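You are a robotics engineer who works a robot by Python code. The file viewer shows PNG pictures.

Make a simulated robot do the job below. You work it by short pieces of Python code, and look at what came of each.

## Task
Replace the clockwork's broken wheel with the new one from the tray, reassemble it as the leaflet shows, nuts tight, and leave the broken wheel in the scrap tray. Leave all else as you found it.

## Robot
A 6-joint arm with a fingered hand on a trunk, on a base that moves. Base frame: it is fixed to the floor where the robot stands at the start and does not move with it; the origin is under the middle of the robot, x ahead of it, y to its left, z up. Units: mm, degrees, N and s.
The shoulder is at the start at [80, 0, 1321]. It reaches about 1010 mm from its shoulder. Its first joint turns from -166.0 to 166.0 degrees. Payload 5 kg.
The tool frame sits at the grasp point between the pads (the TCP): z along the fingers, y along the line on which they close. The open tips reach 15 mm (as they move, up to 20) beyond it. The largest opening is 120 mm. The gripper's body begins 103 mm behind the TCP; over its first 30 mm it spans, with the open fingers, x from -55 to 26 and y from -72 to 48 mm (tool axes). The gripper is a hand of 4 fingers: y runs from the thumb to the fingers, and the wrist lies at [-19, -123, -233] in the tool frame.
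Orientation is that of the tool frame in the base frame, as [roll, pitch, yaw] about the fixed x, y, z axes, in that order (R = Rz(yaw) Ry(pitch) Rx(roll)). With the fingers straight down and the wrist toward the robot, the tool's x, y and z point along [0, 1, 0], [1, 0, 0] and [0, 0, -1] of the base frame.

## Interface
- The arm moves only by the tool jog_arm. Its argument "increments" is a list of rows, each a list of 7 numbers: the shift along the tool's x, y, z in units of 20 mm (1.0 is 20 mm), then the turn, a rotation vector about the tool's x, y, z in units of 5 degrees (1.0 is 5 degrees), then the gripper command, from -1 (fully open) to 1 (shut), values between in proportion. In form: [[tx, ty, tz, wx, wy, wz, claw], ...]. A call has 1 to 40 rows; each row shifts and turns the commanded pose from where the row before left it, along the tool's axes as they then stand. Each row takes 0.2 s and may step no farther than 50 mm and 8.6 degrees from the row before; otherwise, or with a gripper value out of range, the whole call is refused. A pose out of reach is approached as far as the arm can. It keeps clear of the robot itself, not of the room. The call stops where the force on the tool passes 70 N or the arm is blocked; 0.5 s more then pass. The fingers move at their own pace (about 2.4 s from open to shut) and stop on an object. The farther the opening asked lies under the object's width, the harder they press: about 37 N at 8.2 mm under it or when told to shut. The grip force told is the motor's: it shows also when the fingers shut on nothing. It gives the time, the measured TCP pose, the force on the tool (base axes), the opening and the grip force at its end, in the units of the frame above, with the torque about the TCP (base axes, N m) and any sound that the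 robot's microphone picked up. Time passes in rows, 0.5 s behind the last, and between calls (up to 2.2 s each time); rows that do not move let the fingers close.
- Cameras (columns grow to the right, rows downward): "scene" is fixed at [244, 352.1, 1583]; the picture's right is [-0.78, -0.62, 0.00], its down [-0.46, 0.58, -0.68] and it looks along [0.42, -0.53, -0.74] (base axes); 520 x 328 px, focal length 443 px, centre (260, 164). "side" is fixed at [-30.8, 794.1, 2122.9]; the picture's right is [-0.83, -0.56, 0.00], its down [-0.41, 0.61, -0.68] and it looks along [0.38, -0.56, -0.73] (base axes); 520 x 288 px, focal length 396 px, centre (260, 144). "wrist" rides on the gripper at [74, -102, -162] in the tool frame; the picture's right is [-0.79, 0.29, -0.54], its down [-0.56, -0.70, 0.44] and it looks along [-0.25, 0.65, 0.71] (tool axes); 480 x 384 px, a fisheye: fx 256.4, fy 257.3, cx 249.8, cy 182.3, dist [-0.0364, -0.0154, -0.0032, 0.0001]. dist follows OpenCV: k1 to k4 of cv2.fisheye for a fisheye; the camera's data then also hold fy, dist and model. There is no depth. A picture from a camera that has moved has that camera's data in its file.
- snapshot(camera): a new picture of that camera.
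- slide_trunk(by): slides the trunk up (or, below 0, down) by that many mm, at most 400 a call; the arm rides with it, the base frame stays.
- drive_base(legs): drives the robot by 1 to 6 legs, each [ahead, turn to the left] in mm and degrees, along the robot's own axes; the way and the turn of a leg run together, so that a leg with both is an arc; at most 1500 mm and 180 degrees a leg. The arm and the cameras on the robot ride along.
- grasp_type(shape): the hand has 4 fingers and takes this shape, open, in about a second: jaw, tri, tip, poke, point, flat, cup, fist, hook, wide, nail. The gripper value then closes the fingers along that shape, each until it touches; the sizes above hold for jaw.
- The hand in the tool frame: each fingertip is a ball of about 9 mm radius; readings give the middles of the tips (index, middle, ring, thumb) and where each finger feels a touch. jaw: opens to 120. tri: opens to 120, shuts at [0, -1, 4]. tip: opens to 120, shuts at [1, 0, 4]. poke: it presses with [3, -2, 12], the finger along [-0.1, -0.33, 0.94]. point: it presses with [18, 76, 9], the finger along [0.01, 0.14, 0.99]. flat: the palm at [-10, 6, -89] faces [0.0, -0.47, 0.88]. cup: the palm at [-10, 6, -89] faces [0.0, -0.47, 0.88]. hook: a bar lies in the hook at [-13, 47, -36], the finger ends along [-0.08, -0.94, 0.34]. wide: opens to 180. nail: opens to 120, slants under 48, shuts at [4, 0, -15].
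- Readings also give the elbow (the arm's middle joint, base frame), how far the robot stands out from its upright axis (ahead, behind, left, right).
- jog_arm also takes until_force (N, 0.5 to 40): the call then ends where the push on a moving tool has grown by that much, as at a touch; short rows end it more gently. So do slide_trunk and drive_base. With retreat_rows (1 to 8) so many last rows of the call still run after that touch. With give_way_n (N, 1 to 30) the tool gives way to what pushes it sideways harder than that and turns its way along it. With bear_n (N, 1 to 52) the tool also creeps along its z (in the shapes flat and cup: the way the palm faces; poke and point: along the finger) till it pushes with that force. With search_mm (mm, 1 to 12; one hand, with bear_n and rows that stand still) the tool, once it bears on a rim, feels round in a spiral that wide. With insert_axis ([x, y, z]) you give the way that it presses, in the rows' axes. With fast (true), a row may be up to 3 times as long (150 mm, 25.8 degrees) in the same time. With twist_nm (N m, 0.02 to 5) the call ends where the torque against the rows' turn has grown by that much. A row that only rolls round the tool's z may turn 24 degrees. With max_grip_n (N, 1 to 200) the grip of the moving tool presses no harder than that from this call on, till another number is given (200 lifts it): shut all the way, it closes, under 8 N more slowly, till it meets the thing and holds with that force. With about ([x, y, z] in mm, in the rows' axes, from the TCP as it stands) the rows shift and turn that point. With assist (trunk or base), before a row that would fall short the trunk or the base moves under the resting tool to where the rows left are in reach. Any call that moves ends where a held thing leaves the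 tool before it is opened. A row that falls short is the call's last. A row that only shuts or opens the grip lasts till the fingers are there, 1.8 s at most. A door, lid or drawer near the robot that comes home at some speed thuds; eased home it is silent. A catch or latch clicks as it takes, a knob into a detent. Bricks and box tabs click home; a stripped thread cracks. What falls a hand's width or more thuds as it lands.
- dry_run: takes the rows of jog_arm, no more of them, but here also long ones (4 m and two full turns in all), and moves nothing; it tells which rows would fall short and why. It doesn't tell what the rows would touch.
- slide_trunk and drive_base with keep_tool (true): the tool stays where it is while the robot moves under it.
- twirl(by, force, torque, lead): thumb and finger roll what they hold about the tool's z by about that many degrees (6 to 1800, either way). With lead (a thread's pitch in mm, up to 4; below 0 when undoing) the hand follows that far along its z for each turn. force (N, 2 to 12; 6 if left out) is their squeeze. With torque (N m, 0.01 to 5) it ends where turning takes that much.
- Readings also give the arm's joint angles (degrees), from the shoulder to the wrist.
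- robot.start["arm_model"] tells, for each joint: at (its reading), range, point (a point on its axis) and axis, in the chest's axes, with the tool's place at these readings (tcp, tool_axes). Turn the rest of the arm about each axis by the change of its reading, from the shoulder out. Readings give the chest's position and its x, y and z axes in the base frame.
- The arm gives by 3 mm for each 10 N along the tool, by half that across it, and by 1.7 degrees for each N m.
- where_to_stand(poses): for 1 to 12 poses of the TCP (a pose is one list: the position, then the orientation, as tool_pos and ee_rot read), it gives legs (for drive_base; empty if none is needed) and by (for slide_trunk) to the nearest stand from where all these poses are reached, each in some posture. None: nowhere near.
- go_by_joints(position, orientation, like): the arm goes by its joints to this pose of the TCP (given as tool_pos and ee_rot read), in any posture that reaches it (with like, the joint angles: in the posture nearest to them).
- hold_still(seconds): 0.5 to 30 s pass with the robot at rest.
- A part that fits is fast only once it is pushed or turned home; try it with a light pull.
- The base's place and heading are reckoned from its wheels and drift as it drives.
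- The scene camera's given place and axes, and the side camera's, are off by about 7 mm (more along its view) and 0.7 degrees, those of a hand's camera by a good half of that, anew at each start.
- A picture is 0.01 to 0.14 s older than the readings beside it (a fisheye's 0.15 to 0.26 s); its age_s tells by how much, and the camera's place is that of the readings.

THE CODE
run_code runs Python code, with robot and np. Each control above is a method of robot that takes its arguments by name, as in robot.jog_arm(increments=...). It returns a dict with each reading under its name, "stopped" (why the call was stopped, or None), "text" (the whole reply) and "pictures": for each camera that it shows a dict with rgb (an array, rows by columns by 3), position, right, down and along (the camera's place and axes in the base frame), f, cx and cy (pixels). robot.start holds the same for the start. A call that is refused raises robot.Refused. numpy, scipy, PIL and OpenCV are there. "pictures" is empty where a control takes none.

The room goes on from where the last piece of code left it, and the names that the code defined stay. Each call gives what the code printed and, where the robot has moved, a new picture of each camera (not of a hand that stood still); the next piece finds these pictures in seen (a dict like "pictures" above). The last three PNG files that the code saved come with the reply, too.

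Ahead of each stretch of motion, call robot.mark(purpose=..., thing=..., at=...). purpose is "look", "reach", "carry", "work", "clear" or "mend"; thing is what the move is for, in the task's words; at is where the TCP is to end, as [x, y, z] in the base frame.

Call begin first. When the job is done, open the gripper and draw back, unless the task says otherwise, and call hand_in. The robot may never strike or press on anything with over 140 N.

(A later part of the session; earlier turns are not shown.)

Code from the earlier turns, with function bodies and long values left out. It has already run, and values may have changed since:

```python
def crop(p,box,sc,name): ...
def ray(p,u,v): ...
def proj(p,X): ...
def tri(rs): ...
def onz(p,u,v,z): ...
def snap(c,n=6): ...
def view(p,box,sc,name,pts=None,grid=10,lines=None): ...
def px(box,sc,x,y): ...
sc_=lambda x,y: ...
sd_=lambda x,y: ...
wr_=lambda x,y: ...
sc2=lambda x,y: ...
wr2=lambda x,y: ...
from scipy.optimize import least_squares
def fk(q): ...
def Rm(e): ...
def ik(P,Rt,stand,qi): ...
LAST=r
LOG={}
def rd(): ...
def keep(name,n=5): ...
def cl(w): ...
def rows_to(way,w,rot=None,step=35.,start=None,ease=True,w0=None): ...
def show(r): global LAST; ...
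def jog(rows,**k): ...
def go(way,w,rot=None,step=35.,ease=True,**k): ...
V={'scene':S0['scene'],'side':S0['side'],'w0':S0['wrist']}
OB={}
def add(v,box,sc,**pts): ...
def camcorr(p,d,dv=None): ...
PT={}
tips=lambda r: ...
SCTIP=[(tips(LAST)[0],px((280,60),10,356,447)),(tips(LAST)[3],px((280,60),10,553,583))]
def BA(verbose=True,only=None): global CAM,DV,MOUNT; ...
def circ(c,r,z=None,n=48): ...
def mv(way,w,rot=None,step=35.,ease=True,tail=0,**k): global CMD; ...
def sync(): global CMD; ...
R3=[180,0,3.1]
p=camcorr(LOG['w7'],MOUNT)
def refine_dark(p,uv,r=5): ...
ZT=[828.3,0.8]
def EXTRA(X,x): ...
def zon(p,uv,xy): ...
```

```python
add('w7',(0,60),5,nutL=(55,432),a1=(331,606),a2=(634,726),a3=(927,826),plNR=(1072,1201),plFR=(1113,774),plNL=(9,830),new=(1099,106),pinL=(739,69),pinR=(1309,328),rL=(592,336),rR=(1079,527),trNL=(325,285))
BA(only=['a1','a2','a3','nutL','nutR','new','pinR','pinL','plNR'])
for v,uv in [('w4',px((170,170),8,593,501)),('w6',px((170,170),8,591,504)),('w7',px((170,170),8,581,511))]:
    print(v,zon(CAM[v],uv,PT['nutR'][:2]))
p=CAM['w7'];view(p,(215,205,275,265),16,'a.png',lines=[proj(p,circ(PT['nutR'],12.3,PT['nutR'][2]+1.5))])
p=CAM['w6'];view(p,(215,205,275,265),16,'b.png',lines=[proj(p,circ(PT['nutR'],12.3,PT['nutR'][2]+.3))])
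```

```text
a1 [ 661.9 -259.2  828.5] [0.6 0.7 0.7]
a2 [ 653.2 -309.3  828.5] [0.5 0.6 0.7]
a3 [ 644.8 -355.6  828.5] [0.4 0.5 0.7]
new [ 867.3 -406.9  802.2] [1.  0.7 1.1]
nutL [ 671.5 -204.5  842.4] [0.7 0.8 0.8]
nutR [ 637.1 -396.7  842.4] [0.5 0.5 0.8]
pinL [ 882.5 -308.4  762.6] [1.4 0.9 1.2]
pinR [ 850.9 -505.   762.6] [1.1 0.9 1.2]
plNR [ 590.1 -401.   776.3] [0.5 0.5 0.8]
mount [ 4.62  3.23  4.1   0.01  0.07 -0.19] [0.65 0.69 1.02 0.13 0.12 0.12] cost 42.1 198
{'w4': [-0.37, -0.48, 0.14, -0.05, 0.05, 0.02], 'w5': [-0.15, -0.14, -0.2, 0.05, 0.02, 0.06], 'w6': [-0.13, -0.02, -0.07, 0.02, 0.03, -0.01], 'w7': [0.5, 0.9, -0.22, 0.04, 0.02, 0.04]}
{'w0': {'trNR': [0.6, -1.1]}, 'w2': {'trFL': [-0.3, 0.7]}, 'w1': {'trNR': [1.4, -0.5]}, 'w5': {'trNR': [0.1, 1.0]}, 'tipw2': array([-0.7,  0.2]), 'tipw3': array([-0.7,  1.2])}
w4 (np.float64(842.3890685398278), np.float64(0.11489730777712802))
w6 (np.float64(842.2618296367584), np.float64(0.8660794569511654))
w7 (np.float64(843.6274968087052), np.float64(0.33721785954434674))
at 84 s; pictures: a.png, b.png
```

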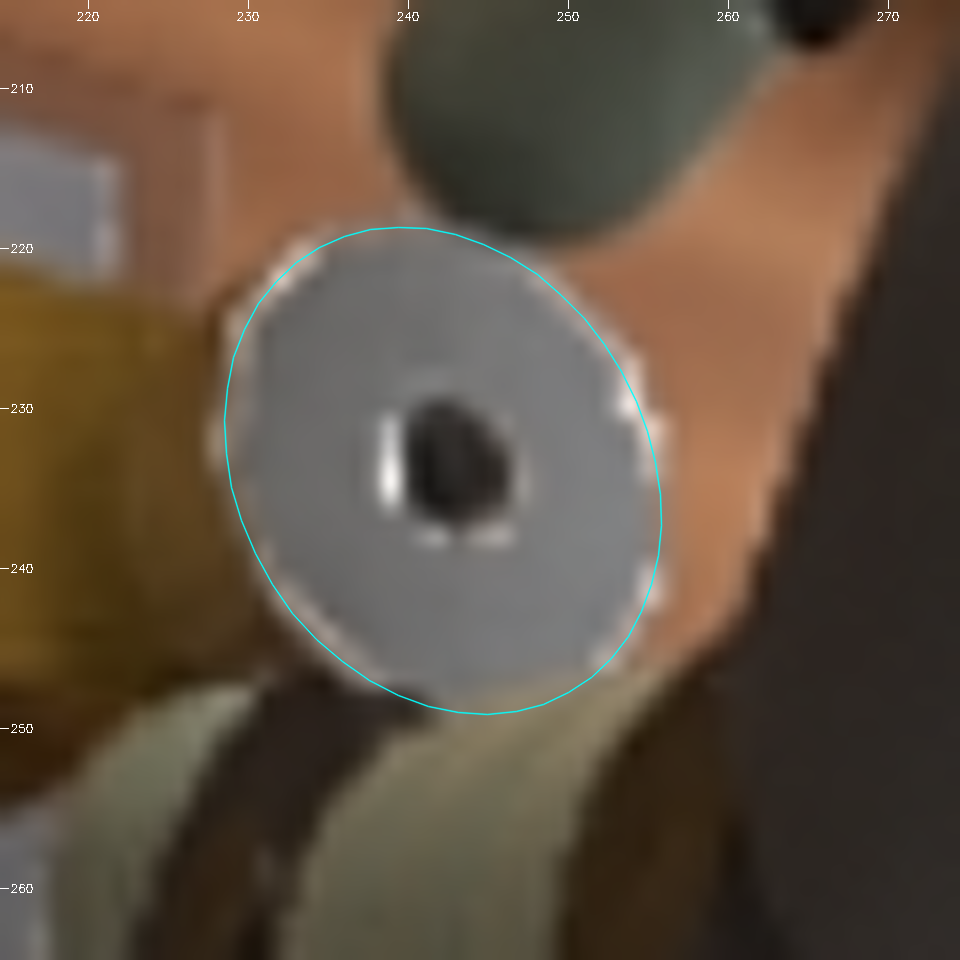

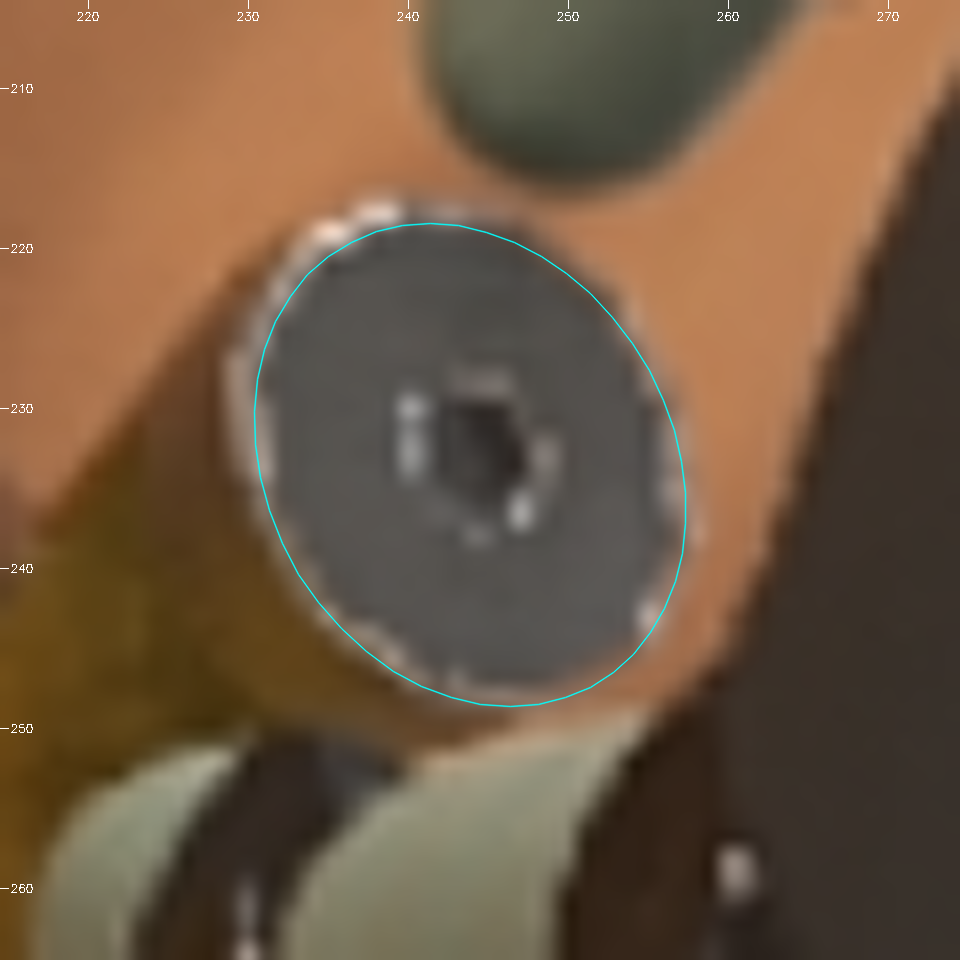

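```python
robot.mark(purpose="work",thing="clockwork's right nut",at=[637,-396.5,847])
r=show(robot.twirl(by=-1080,force=8,lead=-1.0))
keep('w8');p=camcorr(LOG['w8'],MOUNT)
view(p,(170,170,320,310),8,'a.png',pts=np.r_[proj(p,[PT['nutR'],PT['a3']]),proj(p,tips(LAST)[[0,3]])])
```

```text
time: 153.7 | tool_pos: [638.7, -398.0, 846.4] | ee_rot: [179.7, 0.2, 113.5] | wrist_force: [-0.6, -0.1, -0.7] | mean force: [-0.08, 0.2, -0.05] | ft_torque: [0.04, 0.02, -0.02] | width: 26.1 | finger_force: 0.0 | fingertips: [[1.2, 23.9, 4.7], [-10.8, -5.7, -56.0], [-33.0, -7.6, -66.4], [-0.2, -25.4, 3.7]] | joint angles: [43.5, 23.1, 0.0, 93.2, 37.9, -104.7, -65.8] | fingers rolled: -530.0 | strokes: 6
at 154 s; pictures: scene, wrist, side, a.png
```

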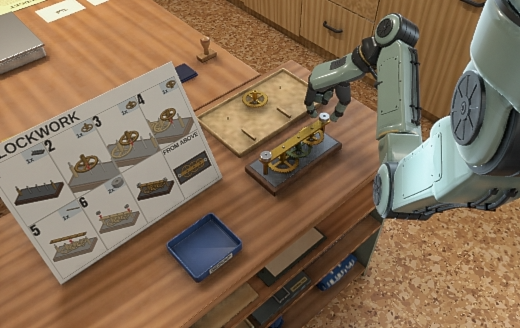

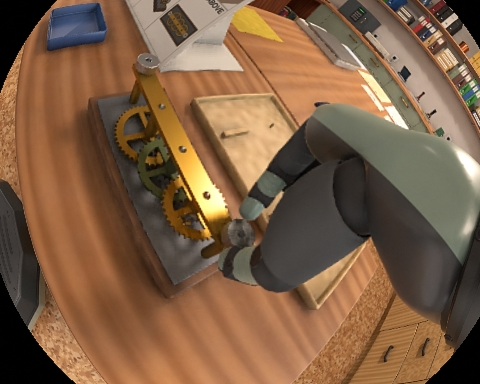

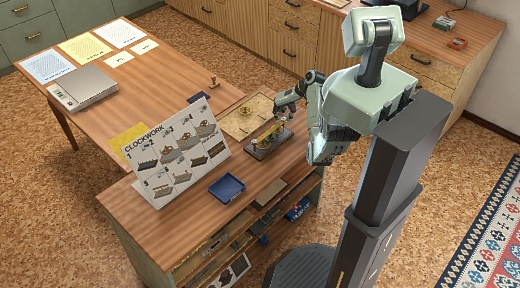

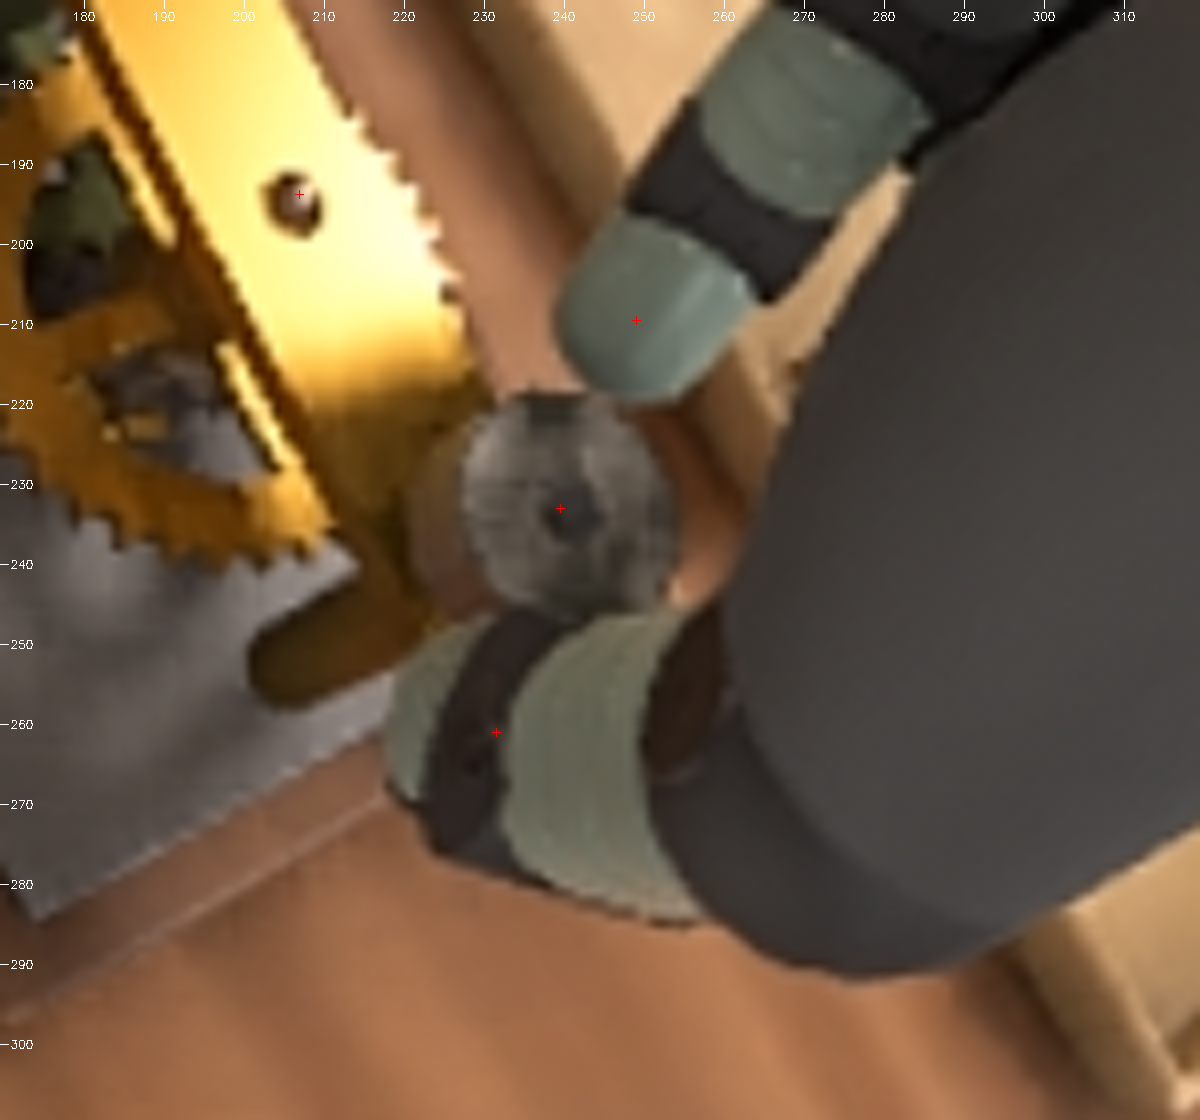

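```python
print(LAST['text'])
view(LOG['w8'],(85,45,300,310),4,'a.png')
def pnp(v,pts,sig=.3):
    """correct one view's pose from known points: pts {name or xyz: uv}"""
    p=LOG[v];X=np.array([PT[k] if isinstance(k,str) else k for k in pts]);U=np.array(list(pts.values()))
    f=lambda d:np.r_[((proj(camcorr(p,MOUNT,d),X)-U)/sig).ravel(),d/np.array([.6,.6,.6,.14,.14,.14])]
    r=least_squares(f,np.zeros(6),loss='soft_l1',f_scale=2);c=camcorr(p,MOUNT,r.x);c['dv']=r.x;c['true']=p['tool']+r.x[:3]
    print('pnp',v,'dv',r.x.round(2),'true',c['true'].round(1),'res',(proj(c,X)-U).round(1).tolist());return c
def blob(p,uv,r=7,it=3):
    """centre of a dark-rimmed hole on a brighter ground (by the red minus blue difference)"""
    im=p['rgb'].astype(float);g=im[...,0]-im[...,2];u,v=uv
    Y,X=np.mgrid[:g.shape[0],:g.shape[1]]
    for i in range(it):
        d=np.hypot(X-u,Y-v);ring=(d>r-1.2)&(d<r+.8);m=d<=r-1
        A=np.c_[np.ones(ring.sum()),X[ring]-u,Y[ring]-v];c=np.linalg.lstsq(A,g[ring],rcond=None)[0]
        bg=c[0]+c[1]*(X-u)+c[2]*(Y-v);w=np.clip((1-g/np.maximum(bg,1)-.12)/.4,0,1)*m
        u,v=(w*X).sum()/w.sum(),(w*Y).sum()/w.sum()
    return np.array([u,v])
p=camcorr(LOG['w8'],MOUNT)
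for k in('a1','a2','a3'):
    uv=proj(p,PT[k])[0];print(k,uv.round(1),blob(p,uv).round(1))
    uv=proj(CAM['w7'],PT[k])[0];print('  w7',uv.round(1),blob(CAM['w7'],uv).round(1),np.round(OB[(k,'w7')],1))
```

```text
time: 153.7
tool_pos: [638.7, -398.0, 846.4]
ee_rot: [179.7, 0.2, 113.5]
wrist_force: [-0.6, -0.1, -0.7]
mean force: [-0.08, 0.2, -0.05]
ft_torque: [0.04, 0.02, -0.02]
width: 26.1
finger_force: 0.0
shape: tip
fingertips: [[1.2, 23.9, 4.7], [-10.8, -5.7, -56.0], [-33.0, -7.6, -66.4], [-0.2, -25.4, 3.7]]
joint angles: [43.5, 23.1, 0.0, 93.2, 37.9, -104.7, -65.8]
elbow: [355.7, -194.4, 961.0]
trunk travel left (down, up): [-600.0, 240.0]
robot x, y, heading: [169.1, -18.0, -12.4]
stands out: [610.0, 296.0, 338.0, 421.0]
chest position: [165.7, -18.4, 1319.9]
chest axes: [[0.9763, -0.2164, 0.0], [0.2164, 0.9763, 0.0001], [0.0, -0.0001, 1.0]]
fingers rolled: -530.0
strokes: 6
a1 [162.3 105.1] [161.4 106.3]
  w7 [ 65.9 180.9] [ 65.9 180.9] [ 65.8 180.8]
a2 [183.2 147.6] [182.1 148.9]
  w7 [126.5 204.6] [126.4 204.9] [126.4 204.8]
a3 [207.  193.8] [206.2 194.7]
  w7 [185.  224.6] [185.2 224.5] [185.  224.8]
at 154 s; pictures: a.png
```

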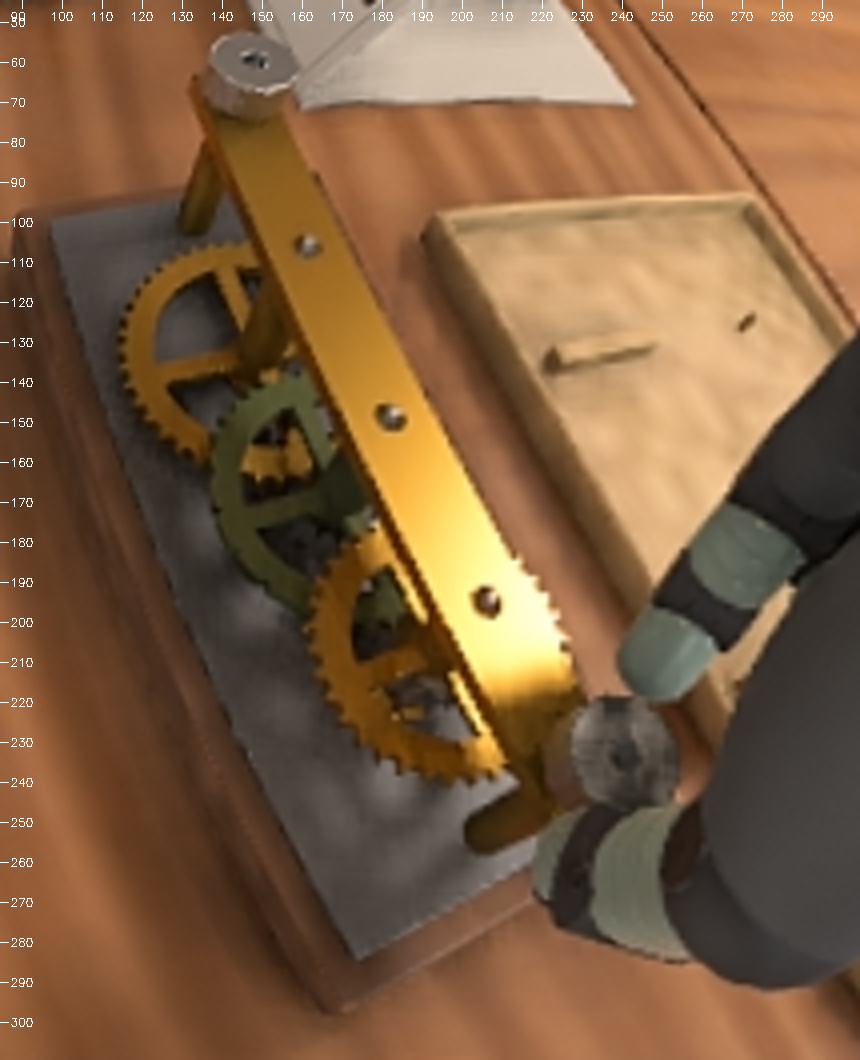

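```python
add('w8',(85,45),4,nutL=(255,60),plNL=(50,218),plNR=(358,961),pinL=(746,322),rL=(552,362))
for k in('a1','a2','a3'): OB[(k,'w8')]=tuple(blob(p,proj(p,PT[k])[0]))
BA(only=['a1','a2','a3','nutL','nutR','new','pinR','pinL','plNR'])
print(zon(CAM['w8'],px((170,170),8,569,511),PT['nutR'][:2]), LOG['w8']['tool']+DV['w8'][:3])
p=CAM['w8'];view(p,(215,205,275,265),16,'a.png',lines=[proj(p,circ(PT['nutR'],12.3,PT['nutR'][2]+2.7))])
```

```text
a1 [ 661.8 -259.5  828.4] [0.5 0.6 0.7]
a2 [ 653.  -309.6  828.3] [0.4 0.5 0.7]
a3 [ 644.7 -355.8  828.4] [0.4 0.4 0.7]
new [ 867.2 -407.1  802.3] [1.  0.7 1.1]
nutL [ 671.3 -204.8  842.3] [0.7 0.8 0.8]
nutR [ 637.1 -397.   842.4] [0.4 0.4 0.8]
pinL [ 882.3 -308.6  762.8] [1.3 0.8 1.2]
pinR [ 850.8 -505.2  762.8] [1.1 0.9 1.2]
plNR [ 590.1 -401.4  776.3] [0.4 0.4 0.8]
mount [ 4.8   3.23  4.23  0.02  0.08 -0.19] [0.62 0.65 0.96 0.12 0.12 0.12] cost 50.6 214
{'w5': [-0.06, -0.2, -0.24, 0.03, 0.01, 0.07], 'w6': [-0.04, -0.04, -0.09, 0.02, 0.03, -0.01], 'w7': [0.32, 0.9, -0.28, 0.04, 0.01, 0.04], 'w8': [0.39, 0.21, 0.36, 0.04, 0.03, -0.07]}
{'w0': {'trNR': [0.7, -1.1]}, 'w2': {'trFL': [-0.3, 0.7]}, 'w1': {'trNR': [1.4, -0.5]}, 'w5': {'trNR': [0.1, 1.0]}, 'tipw2': array([-0.9,  0.3]), 'tipw3': array([-1. ,  1.3])}
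(np.float64(844.6905329389342), np.float64(0.1392539996919015)) [ 639.09090822 -397.79380825  846.76075388]
at 154 s; pictures: a.png
```

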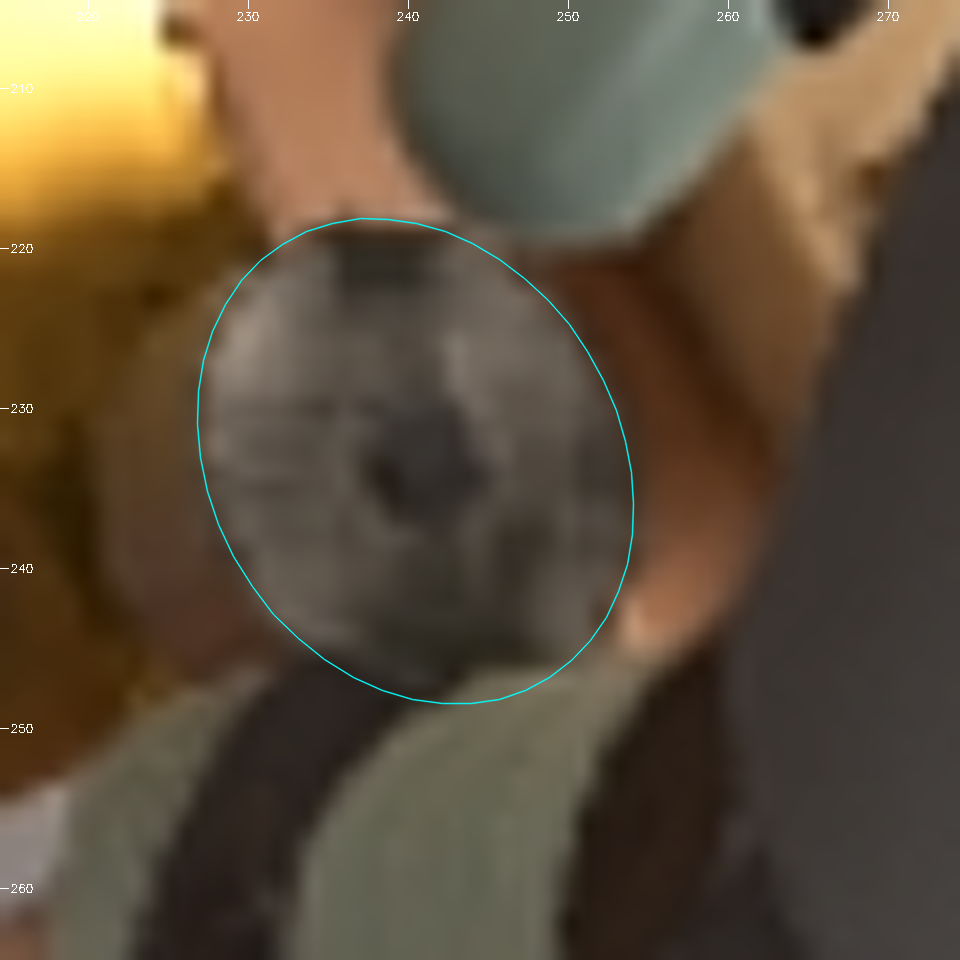

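```python
def nudge(d,w,step=2.,**k):
    """shift by d (base axes) from the commanded pose, no turn"""
    R=Rm(LAST['ee_rot']);d=np.array(d,float);n=int(max(1,np.ceil(np.linalg.norm(d)/step)))
    return jog([[*map(float,R.T@d/n/20),0,0,0,cl(w)]]*n,**k)
nudge([-1.8,0.8,-3.0],27.5)
r=show(robot.twirl(by=-720,force=8,lead=-1.0))
keep('w9');p=camcorr(LOG['w9'],MOUNT)
view(p,(170,170,320,310),8,'a.png',pts=np.r_[proj(p,[PT['nutR'],PT['a3']]),proj(p,tips(LAST)[[0,3]])])
```

```text
time: 154.5 | tool_pos: [635.6, -397.6, 842.2] | ee_rot: [179.7, 0.1, 113.5] | wrist_force: [-0.3, 0.2, 0.2] | ft_torque: [-0.02, 0.0, -0.02] | width: 24.2 | finger_force: 0.1 | fingertips: [[0.4, 23.1, 5.7], [-10.8, -5.7, -56.0], [-33.0, -7.6, -66.4], [0.7, -23.7, 3.6]] | joint angles: [43.7, 22.8, 0.0, 93.2, 37.9, -104.5, -66.1] | joints allow a turn about the tool's z of: [150.0, -20.0]
time: 220.8 | tool_pos: [637.9, -397.8, 843.5] | ee_rot: [180.0, 0.5, 114.3] | wrist_force: [-0.1, -0.5, -0.6] | mean force: [0.07, 0.0, -0.21] | ft_torque: [-0.01, 0.02, -0.01] | width: 27.1 | finger_force: 0.1 | fingertips: [[1.3, 23.3, 5.1], [-10.8, -4.8, -56.9], [-32.4, -9.1, -66.3], [-0.3, -22.2, 3.8]] | joint angles: [43.5, 23.0, 0.0, 93.2, 37.7, -104.8, -66.7] | fingers rolled: -480.0 | strokes: 6
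at 221 s; pictures: scene, wrist, side, a.png
```

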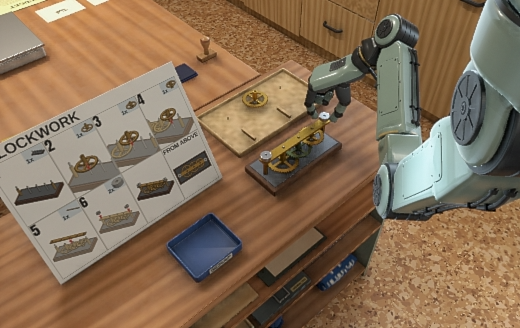

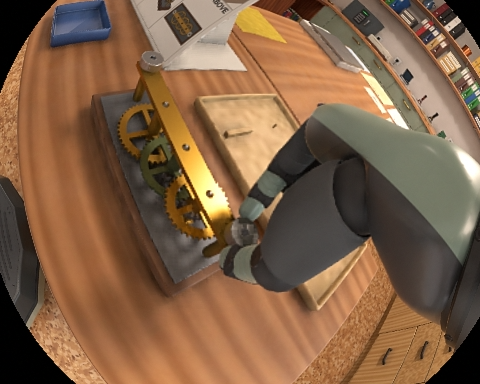

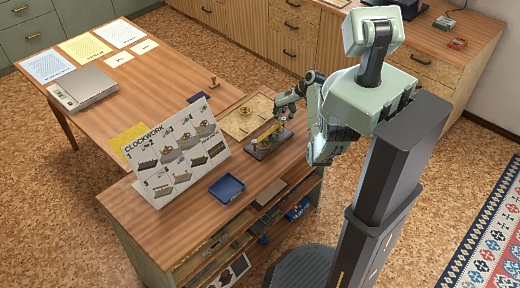

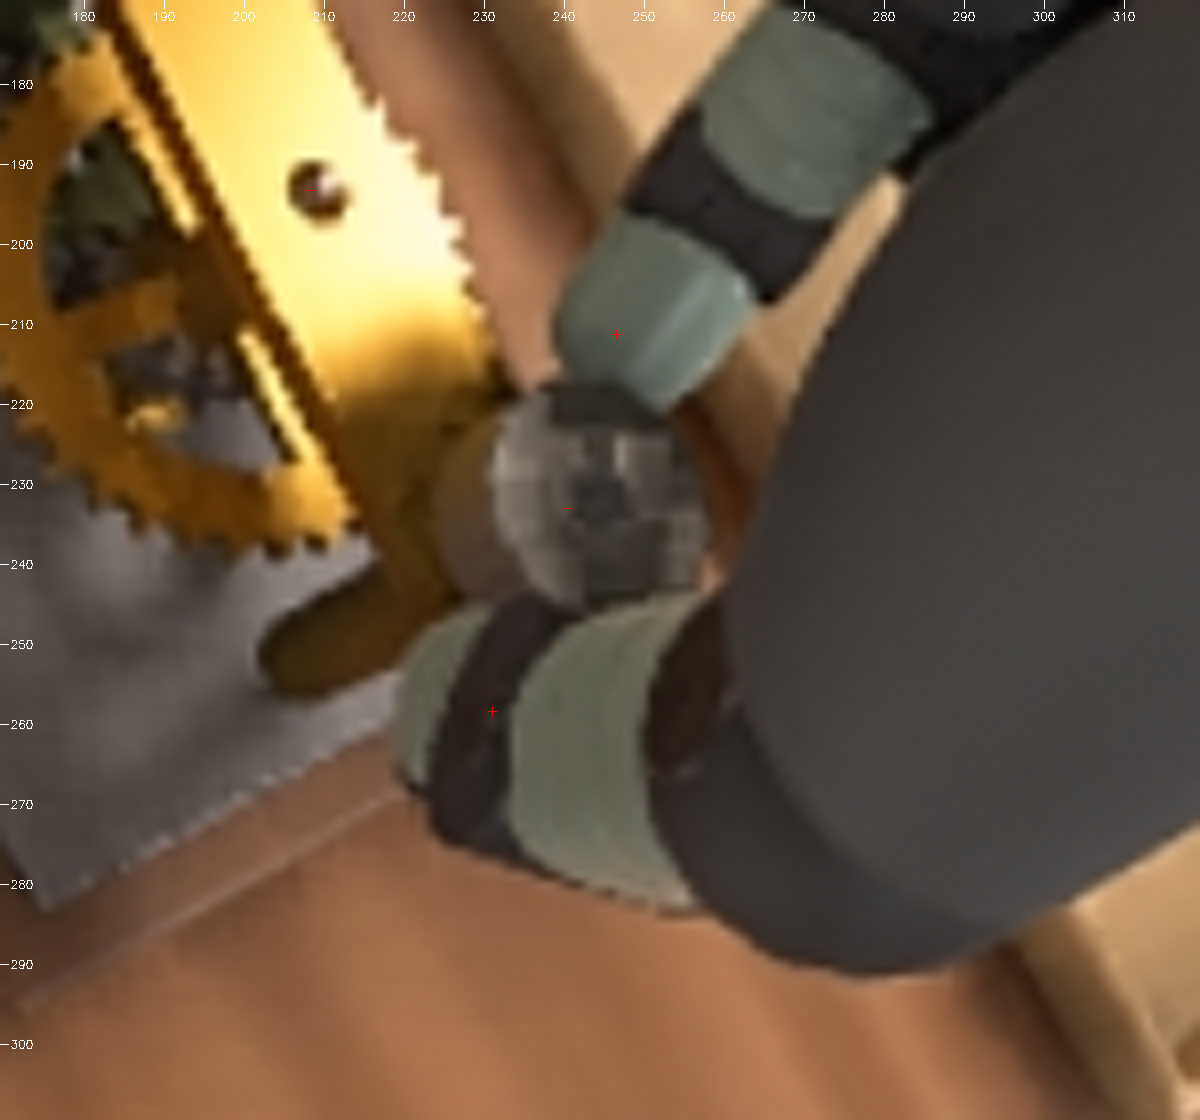

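```python
def autopnp(v,names=('a1','a2','a3'),extra={}):
    p=camcorr(LOG[v],MOUNT);pts={}
    for k in names:
        uv=proj(p,PT[k])[0]
        if 10<uv[0]<470 and 10<uv[1]<374:
            dist=np.linalg.norm(PT[k]-p['position']);pts[k]=blob(p,uv,r=4*256/dist+2.8,it=5)
    pts.update(extra);return pnp(v,pts)
c=autopnp('w9');print(zon(c,px((170,170),8,598,494),PT['nutR'][:2]))
```

```text
pnp w9 dv [-0.37  0.24 -0.    0.    0.01  0.05] true [ 637.5 -397.6  843.5] res [[-0.1, -0.0], [-0.1, -0.1], [0.1, 0.1]]
(np.float64(847.2470299090104), np.float64(0.07188141322797915))
at 221 s; pictures: none, as the robot has not moved
```

```python
r=show(robot.twirl(by=-720,force=8,lead=-1.0))
keep('w10');p=camcorr(LOG['w10'],MOUNT)
view(p,(170,170,320,310),8,'a.png',pts=np.r_[proj(p,[PT['nutR'],PT['a3']]),proj(p,tips(LAST)[[0,3]])])
c=autopnp('w10')
```

```text
time: 238.2 | tool_pos: [636.6, -398.0, 849.0] | ee_rot: [179.8, 0.7, 114.4] | wrist_force: [0.0, -0.3, 0.2] | ft_torque: [0.03, 0.03, 0.0] | width: 22.0 | finger_force: 8.3 | fingertips: [[0.6, 18.8, 5.5], [-11.0, -3.0, -68.6], [-33.1, -5.3, -77.8], [0.0, -20.1, 3.0]] | touch: [[-0.4, 12.7, 4.7], -, -, [-0.2, -12.5, 3.0]] | joint angles: [43.6, 23.1, 0.0, 94.1, 38.1, -105.4, -66.4] | fingers rolled: -120.0 | strokes: 2 | stopped: it has come off its thread and is still held
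pnp w10 dv [-0.12  0.79  0.03 -0.01  0.01  0.05] true [ 636.5 -397.2  849. ] res [[-0.1, 0.0], [-0.1, -0.0], [0.0, -0.1]]
at 238 s; pictures: scene, wrist, side, a.png
```

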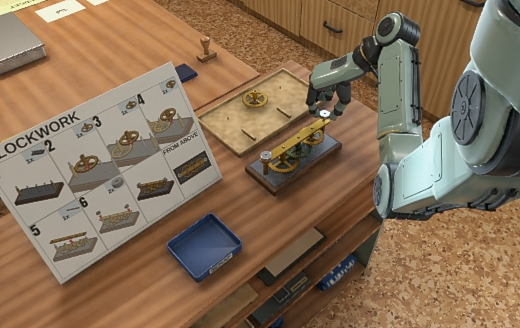

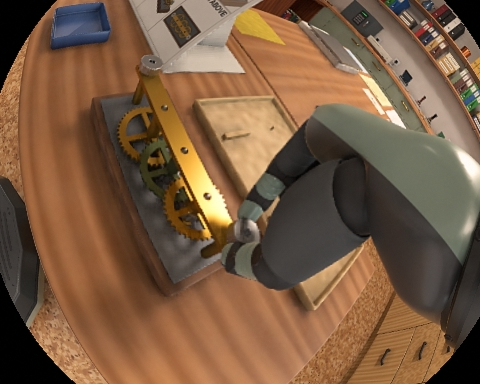

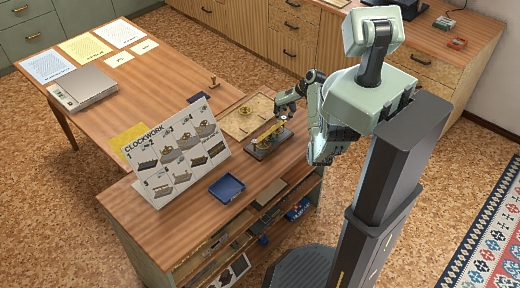

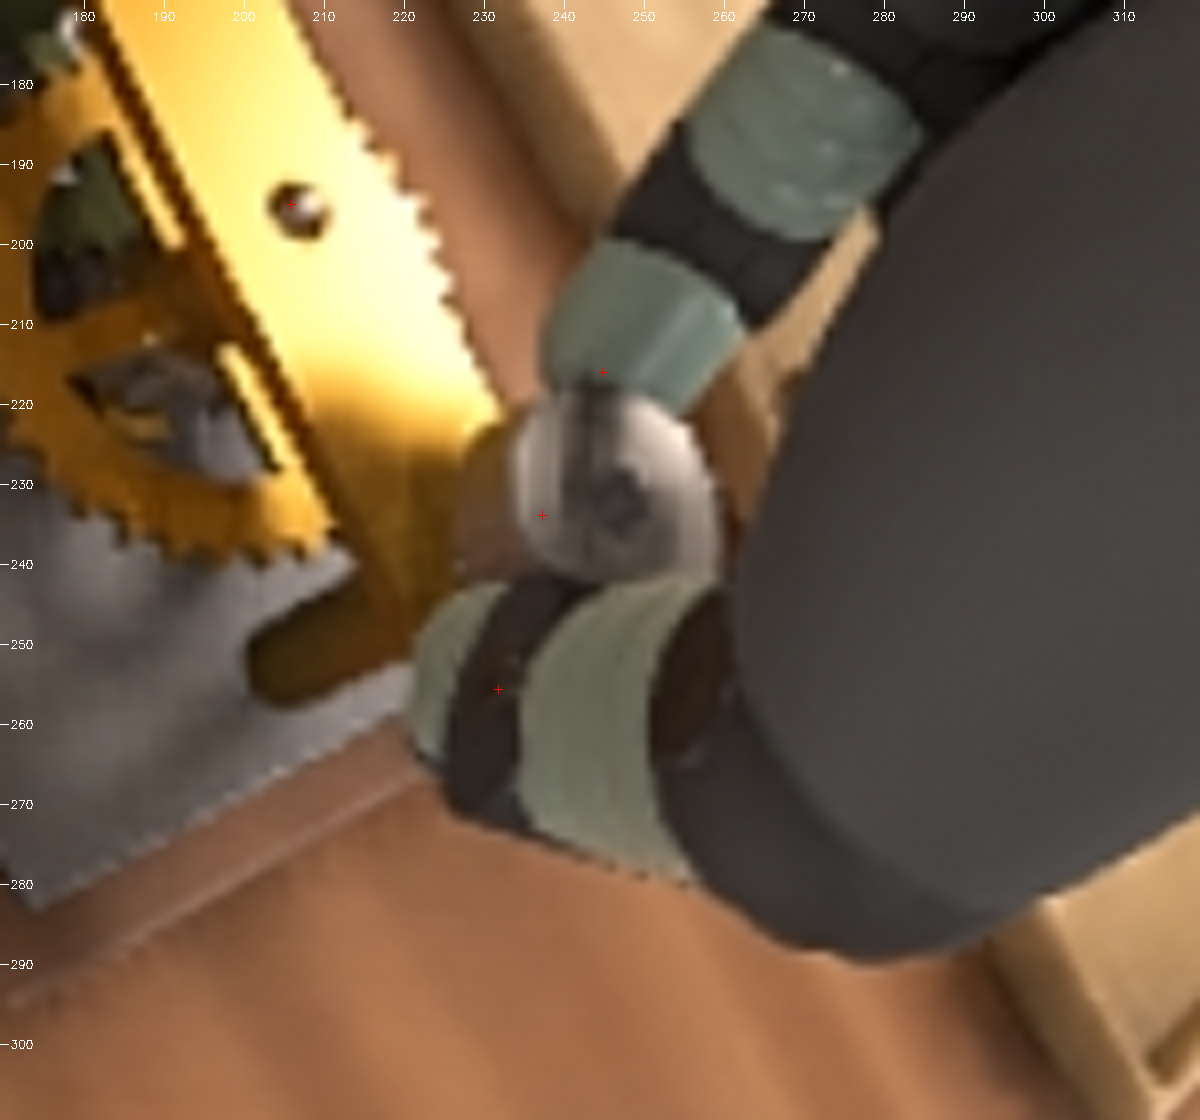

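```python
NUTHAND=onz(c,*px((170,170),8,616,499),853);print(zon(c,px((170,170),8,616,499),PT['nutR'][:2]))
CMD=[np.array([636.6,-397.5,849.0]),np.array([179.8,0.65,114.4])]
robot.mark(purpose="carry",thing="right nut",at=[775,-516,775])
mv([636.6,-397.5,866],0,rot=CMD[1],step=6,ease=False,max_grip_n=8)
mv([[650,-410,872],[730,-480,850],[768,-510,815],[775,-516,790]],0,step=30)
keep('w11');p=camcorr(LOG['w11'],MOUNT)
view(p,(60,40,330,310),4,'a.png',pts=proj(p,list(PT.values())))
```

```text
(np.float64(853.8315972639049), np.float64(1.2869880196844625))
time: 239.2 | tool_pos: [636.9, -395.3, 865.9] | ee_rot: [179.8, 0.7, 114.4] | wrist_force: [-0.6, -0.1, -0.7] | ft_torque: [0.01, -0.04, 0.03] | width: 22.0 | finger_force: 8.1 | fingertips: [[0.6, 18.8, 5.5], [-11.0, -3.0, -68.6], [-33.1, -5.3, -77.8], [0.0, -20.1, 3.0]] | touch: [[-1.6, 13.1, 4.9], -, -, [-0.3, -13.2, 3.8]] | joint angles: [43.7, 23.8, 0.0, 95.8, 38.5, -107.3, -64.8] | joints allow a turn about the tool's z of: [140.0, -10.0]
   read-cmd [ 0.3  2.2 -0.1] stopped: None
time: 241.6 | tool_pos: [774.5, -517.4, 788.6] | ee_rot: [179.7, 0.0, 79.9] | wrist_force: [-0.5, 0.5, -0.1] | ft_torque: [0.0, 0.01, -0.05] | width: 22.0 | finger_force: 7.9 | fingertips: [[0.6, 18.8, 5.5], [-11.0, -3.0, -68.6], [-33.1, -5.3, -77.8], [0.0, -20.1, 3.0]] | touch: [[-1.3, 12.8, 5.6], -, -, [-0.8, -12.1, 2.9]] | joint angles: [37.2, 39.0, 0.0, 56.2, 24.7, -67.0, -43.7] | joints allow a turn about the tool's z of: [110.0, -30.0]
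   read-cmd [-0.5 -1.4 -1.4] stopped: None
at 242 s; pictures: scene, wrist, side, a.png
```

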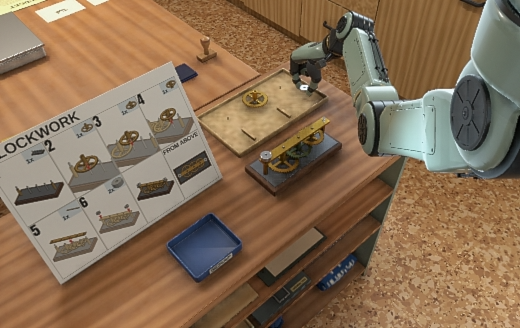

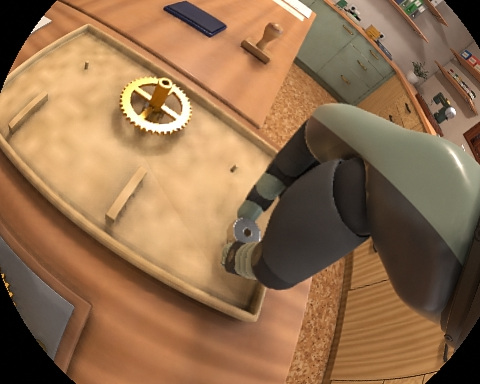

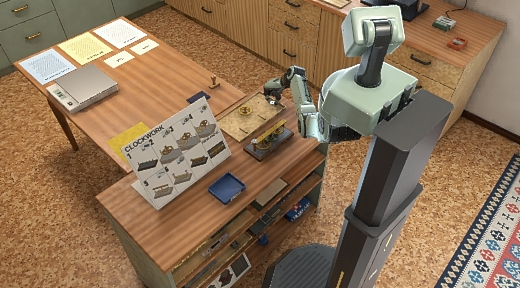

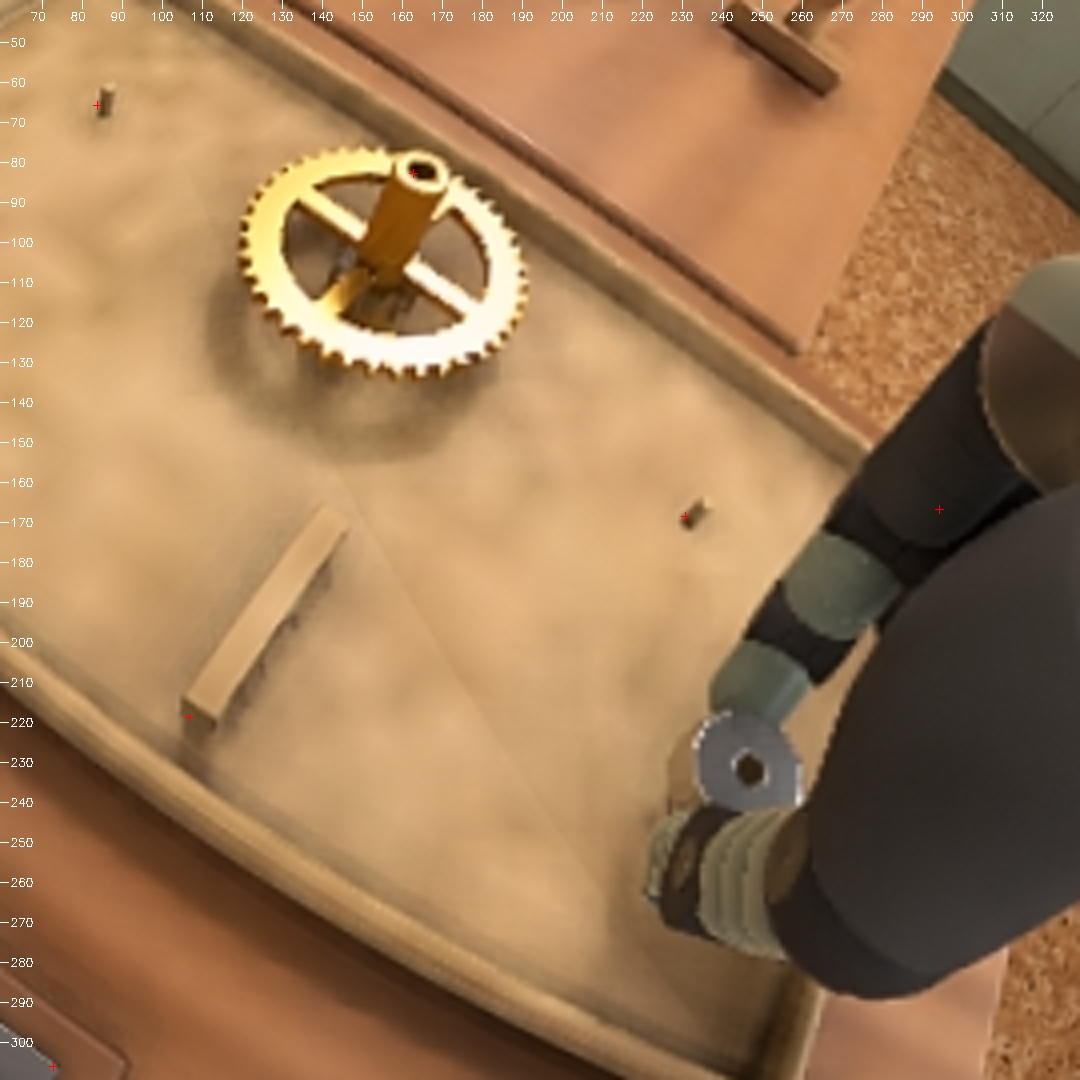

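```python
add('w11',(60,40),4,new=(421,171),pinL=(106,103),pinR=(693,516),rR=(199,719),plFR=(62,1067))
mv([775,-516,779],0,step=5,ease=False)
mv([775,-516,765],0,step=1,ease=False,until_force=2)
```

```text
time: 242.6 | tool_pos: [774.3, -515.7, 776.1] | ee_rot: [179.7, 0.1, 79.9] | wrist_force: [0.2, 0.8, -0.2] | ft_torque: [0.01, -0.02, 0.0] | width: 22.0 | finger_force: 8.1 | fingertips: [[0.6, 18.8, 5.5], [-11.0, -3.0, -68.6], [-33.1, -5.3, -77.8], [0.0, -20.1, 3.0]] | touch: [[-0.9, 13.0, 5.7], -, -, [-0.7, -12.0, 3.7]] | joint angles: [37.1, 38.8, 0.0, 54.7, 25.0, -65.3, -44.4] | joints allow a turn about the tool's z of: [110.0, -20.0]
   read-cmd [-0.7  0.3 -2.9] stopped: None
time: 244.9 | tool_pos: [774.0, -515.4, 770.9] | ee_rot: [179.6, 0.1, 79.9] | wrist_force: [-0.6, 0.5, 0.8] | ft_torque: [0.01, -0.03, -0.04] | width: 23.2 | finger_force: 8.0 | fingertips: [[0.6, 18.8, 5.5], [-11.0, -3.0, -68.6], [-33.1, -5.3, -77.8], [1.1, -20.3, 2.6]] | touch: [[0.5, 13.8, 5.7], -, -, [0.4, -11.8, 4.1]] | joint angles: [37.1, 38.7, 0.0, 53.8, 25.2, -64.4, -44.8] | joints allow a turn about the tool's z of: [110.0, -20.0] | stopped in row 9: the force on the tool changed by as much as was asked; the commanded pose now lies on the row's line, as far along as the tool got
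   read-cmd [0. 0. 0.] stopped: stopped in row 9: the force on the tool changed by as much as was asked; the commanded pose now lies on the row's line, as far along as the tool got
at 245 s; pictures: scene, wrist, side
```

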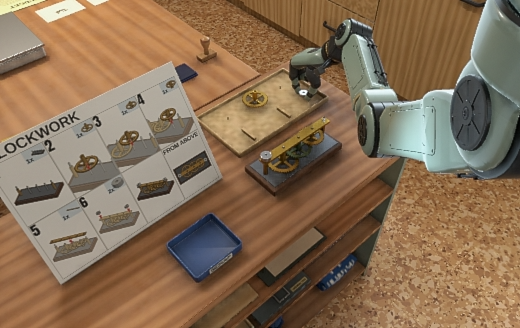

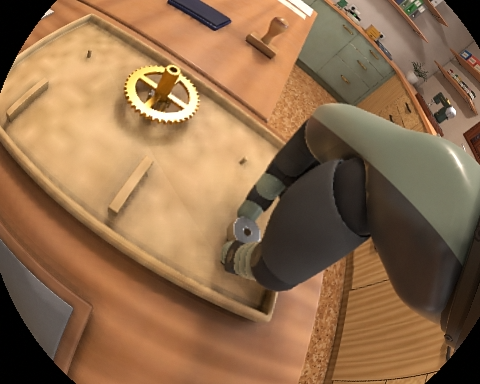

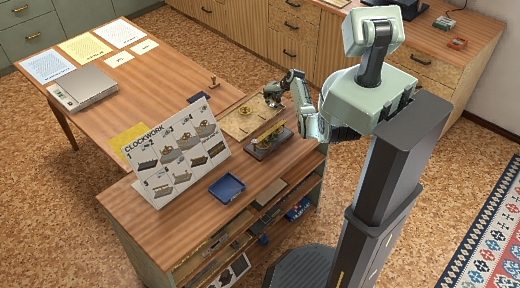

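```python
keep('w12h')
robot.mark(purpose="clear",thing="right nut",at=[774,-515.5,772])
jog([[0,0,0,0,0,0,cl(36)]])
keep('w12');p=camcorr(LOG['w12'],MOUNT)
view(p,(60,30,330,300),4,'a.png',pts=proj(p,list(PT.values())))
view(p,(205,195,285,275),12,'b.png')
```

```text
time: 246.4 | tool_pos: [774.0, -515.4, 770.7] | ee_rot: [179.7, 0.1, 79.9] | wrist_force: [-0.3, -0.3, 0.1] | mean force: [-0.21, 0.17, 0.62] | ft_torque: [0.01, -0.04, 0.01] | width: 41.4 | finger_force: 0.0 | fingertips: [[0.1, 30.0, 5.6], [-11.4, -5.3, -58.2], [-32.9, -8.3, -66.9], [0.3, -28.3, 3.0]] | joint angles: [37.1, 38.7, 0.0, 53.8, 25.2, -64.4, -44.8] | joints allow a turn about the tool's z of: [110.0, -20.0]
at 246 s; pictures: scene, wrist, side, a.png, b.png
```

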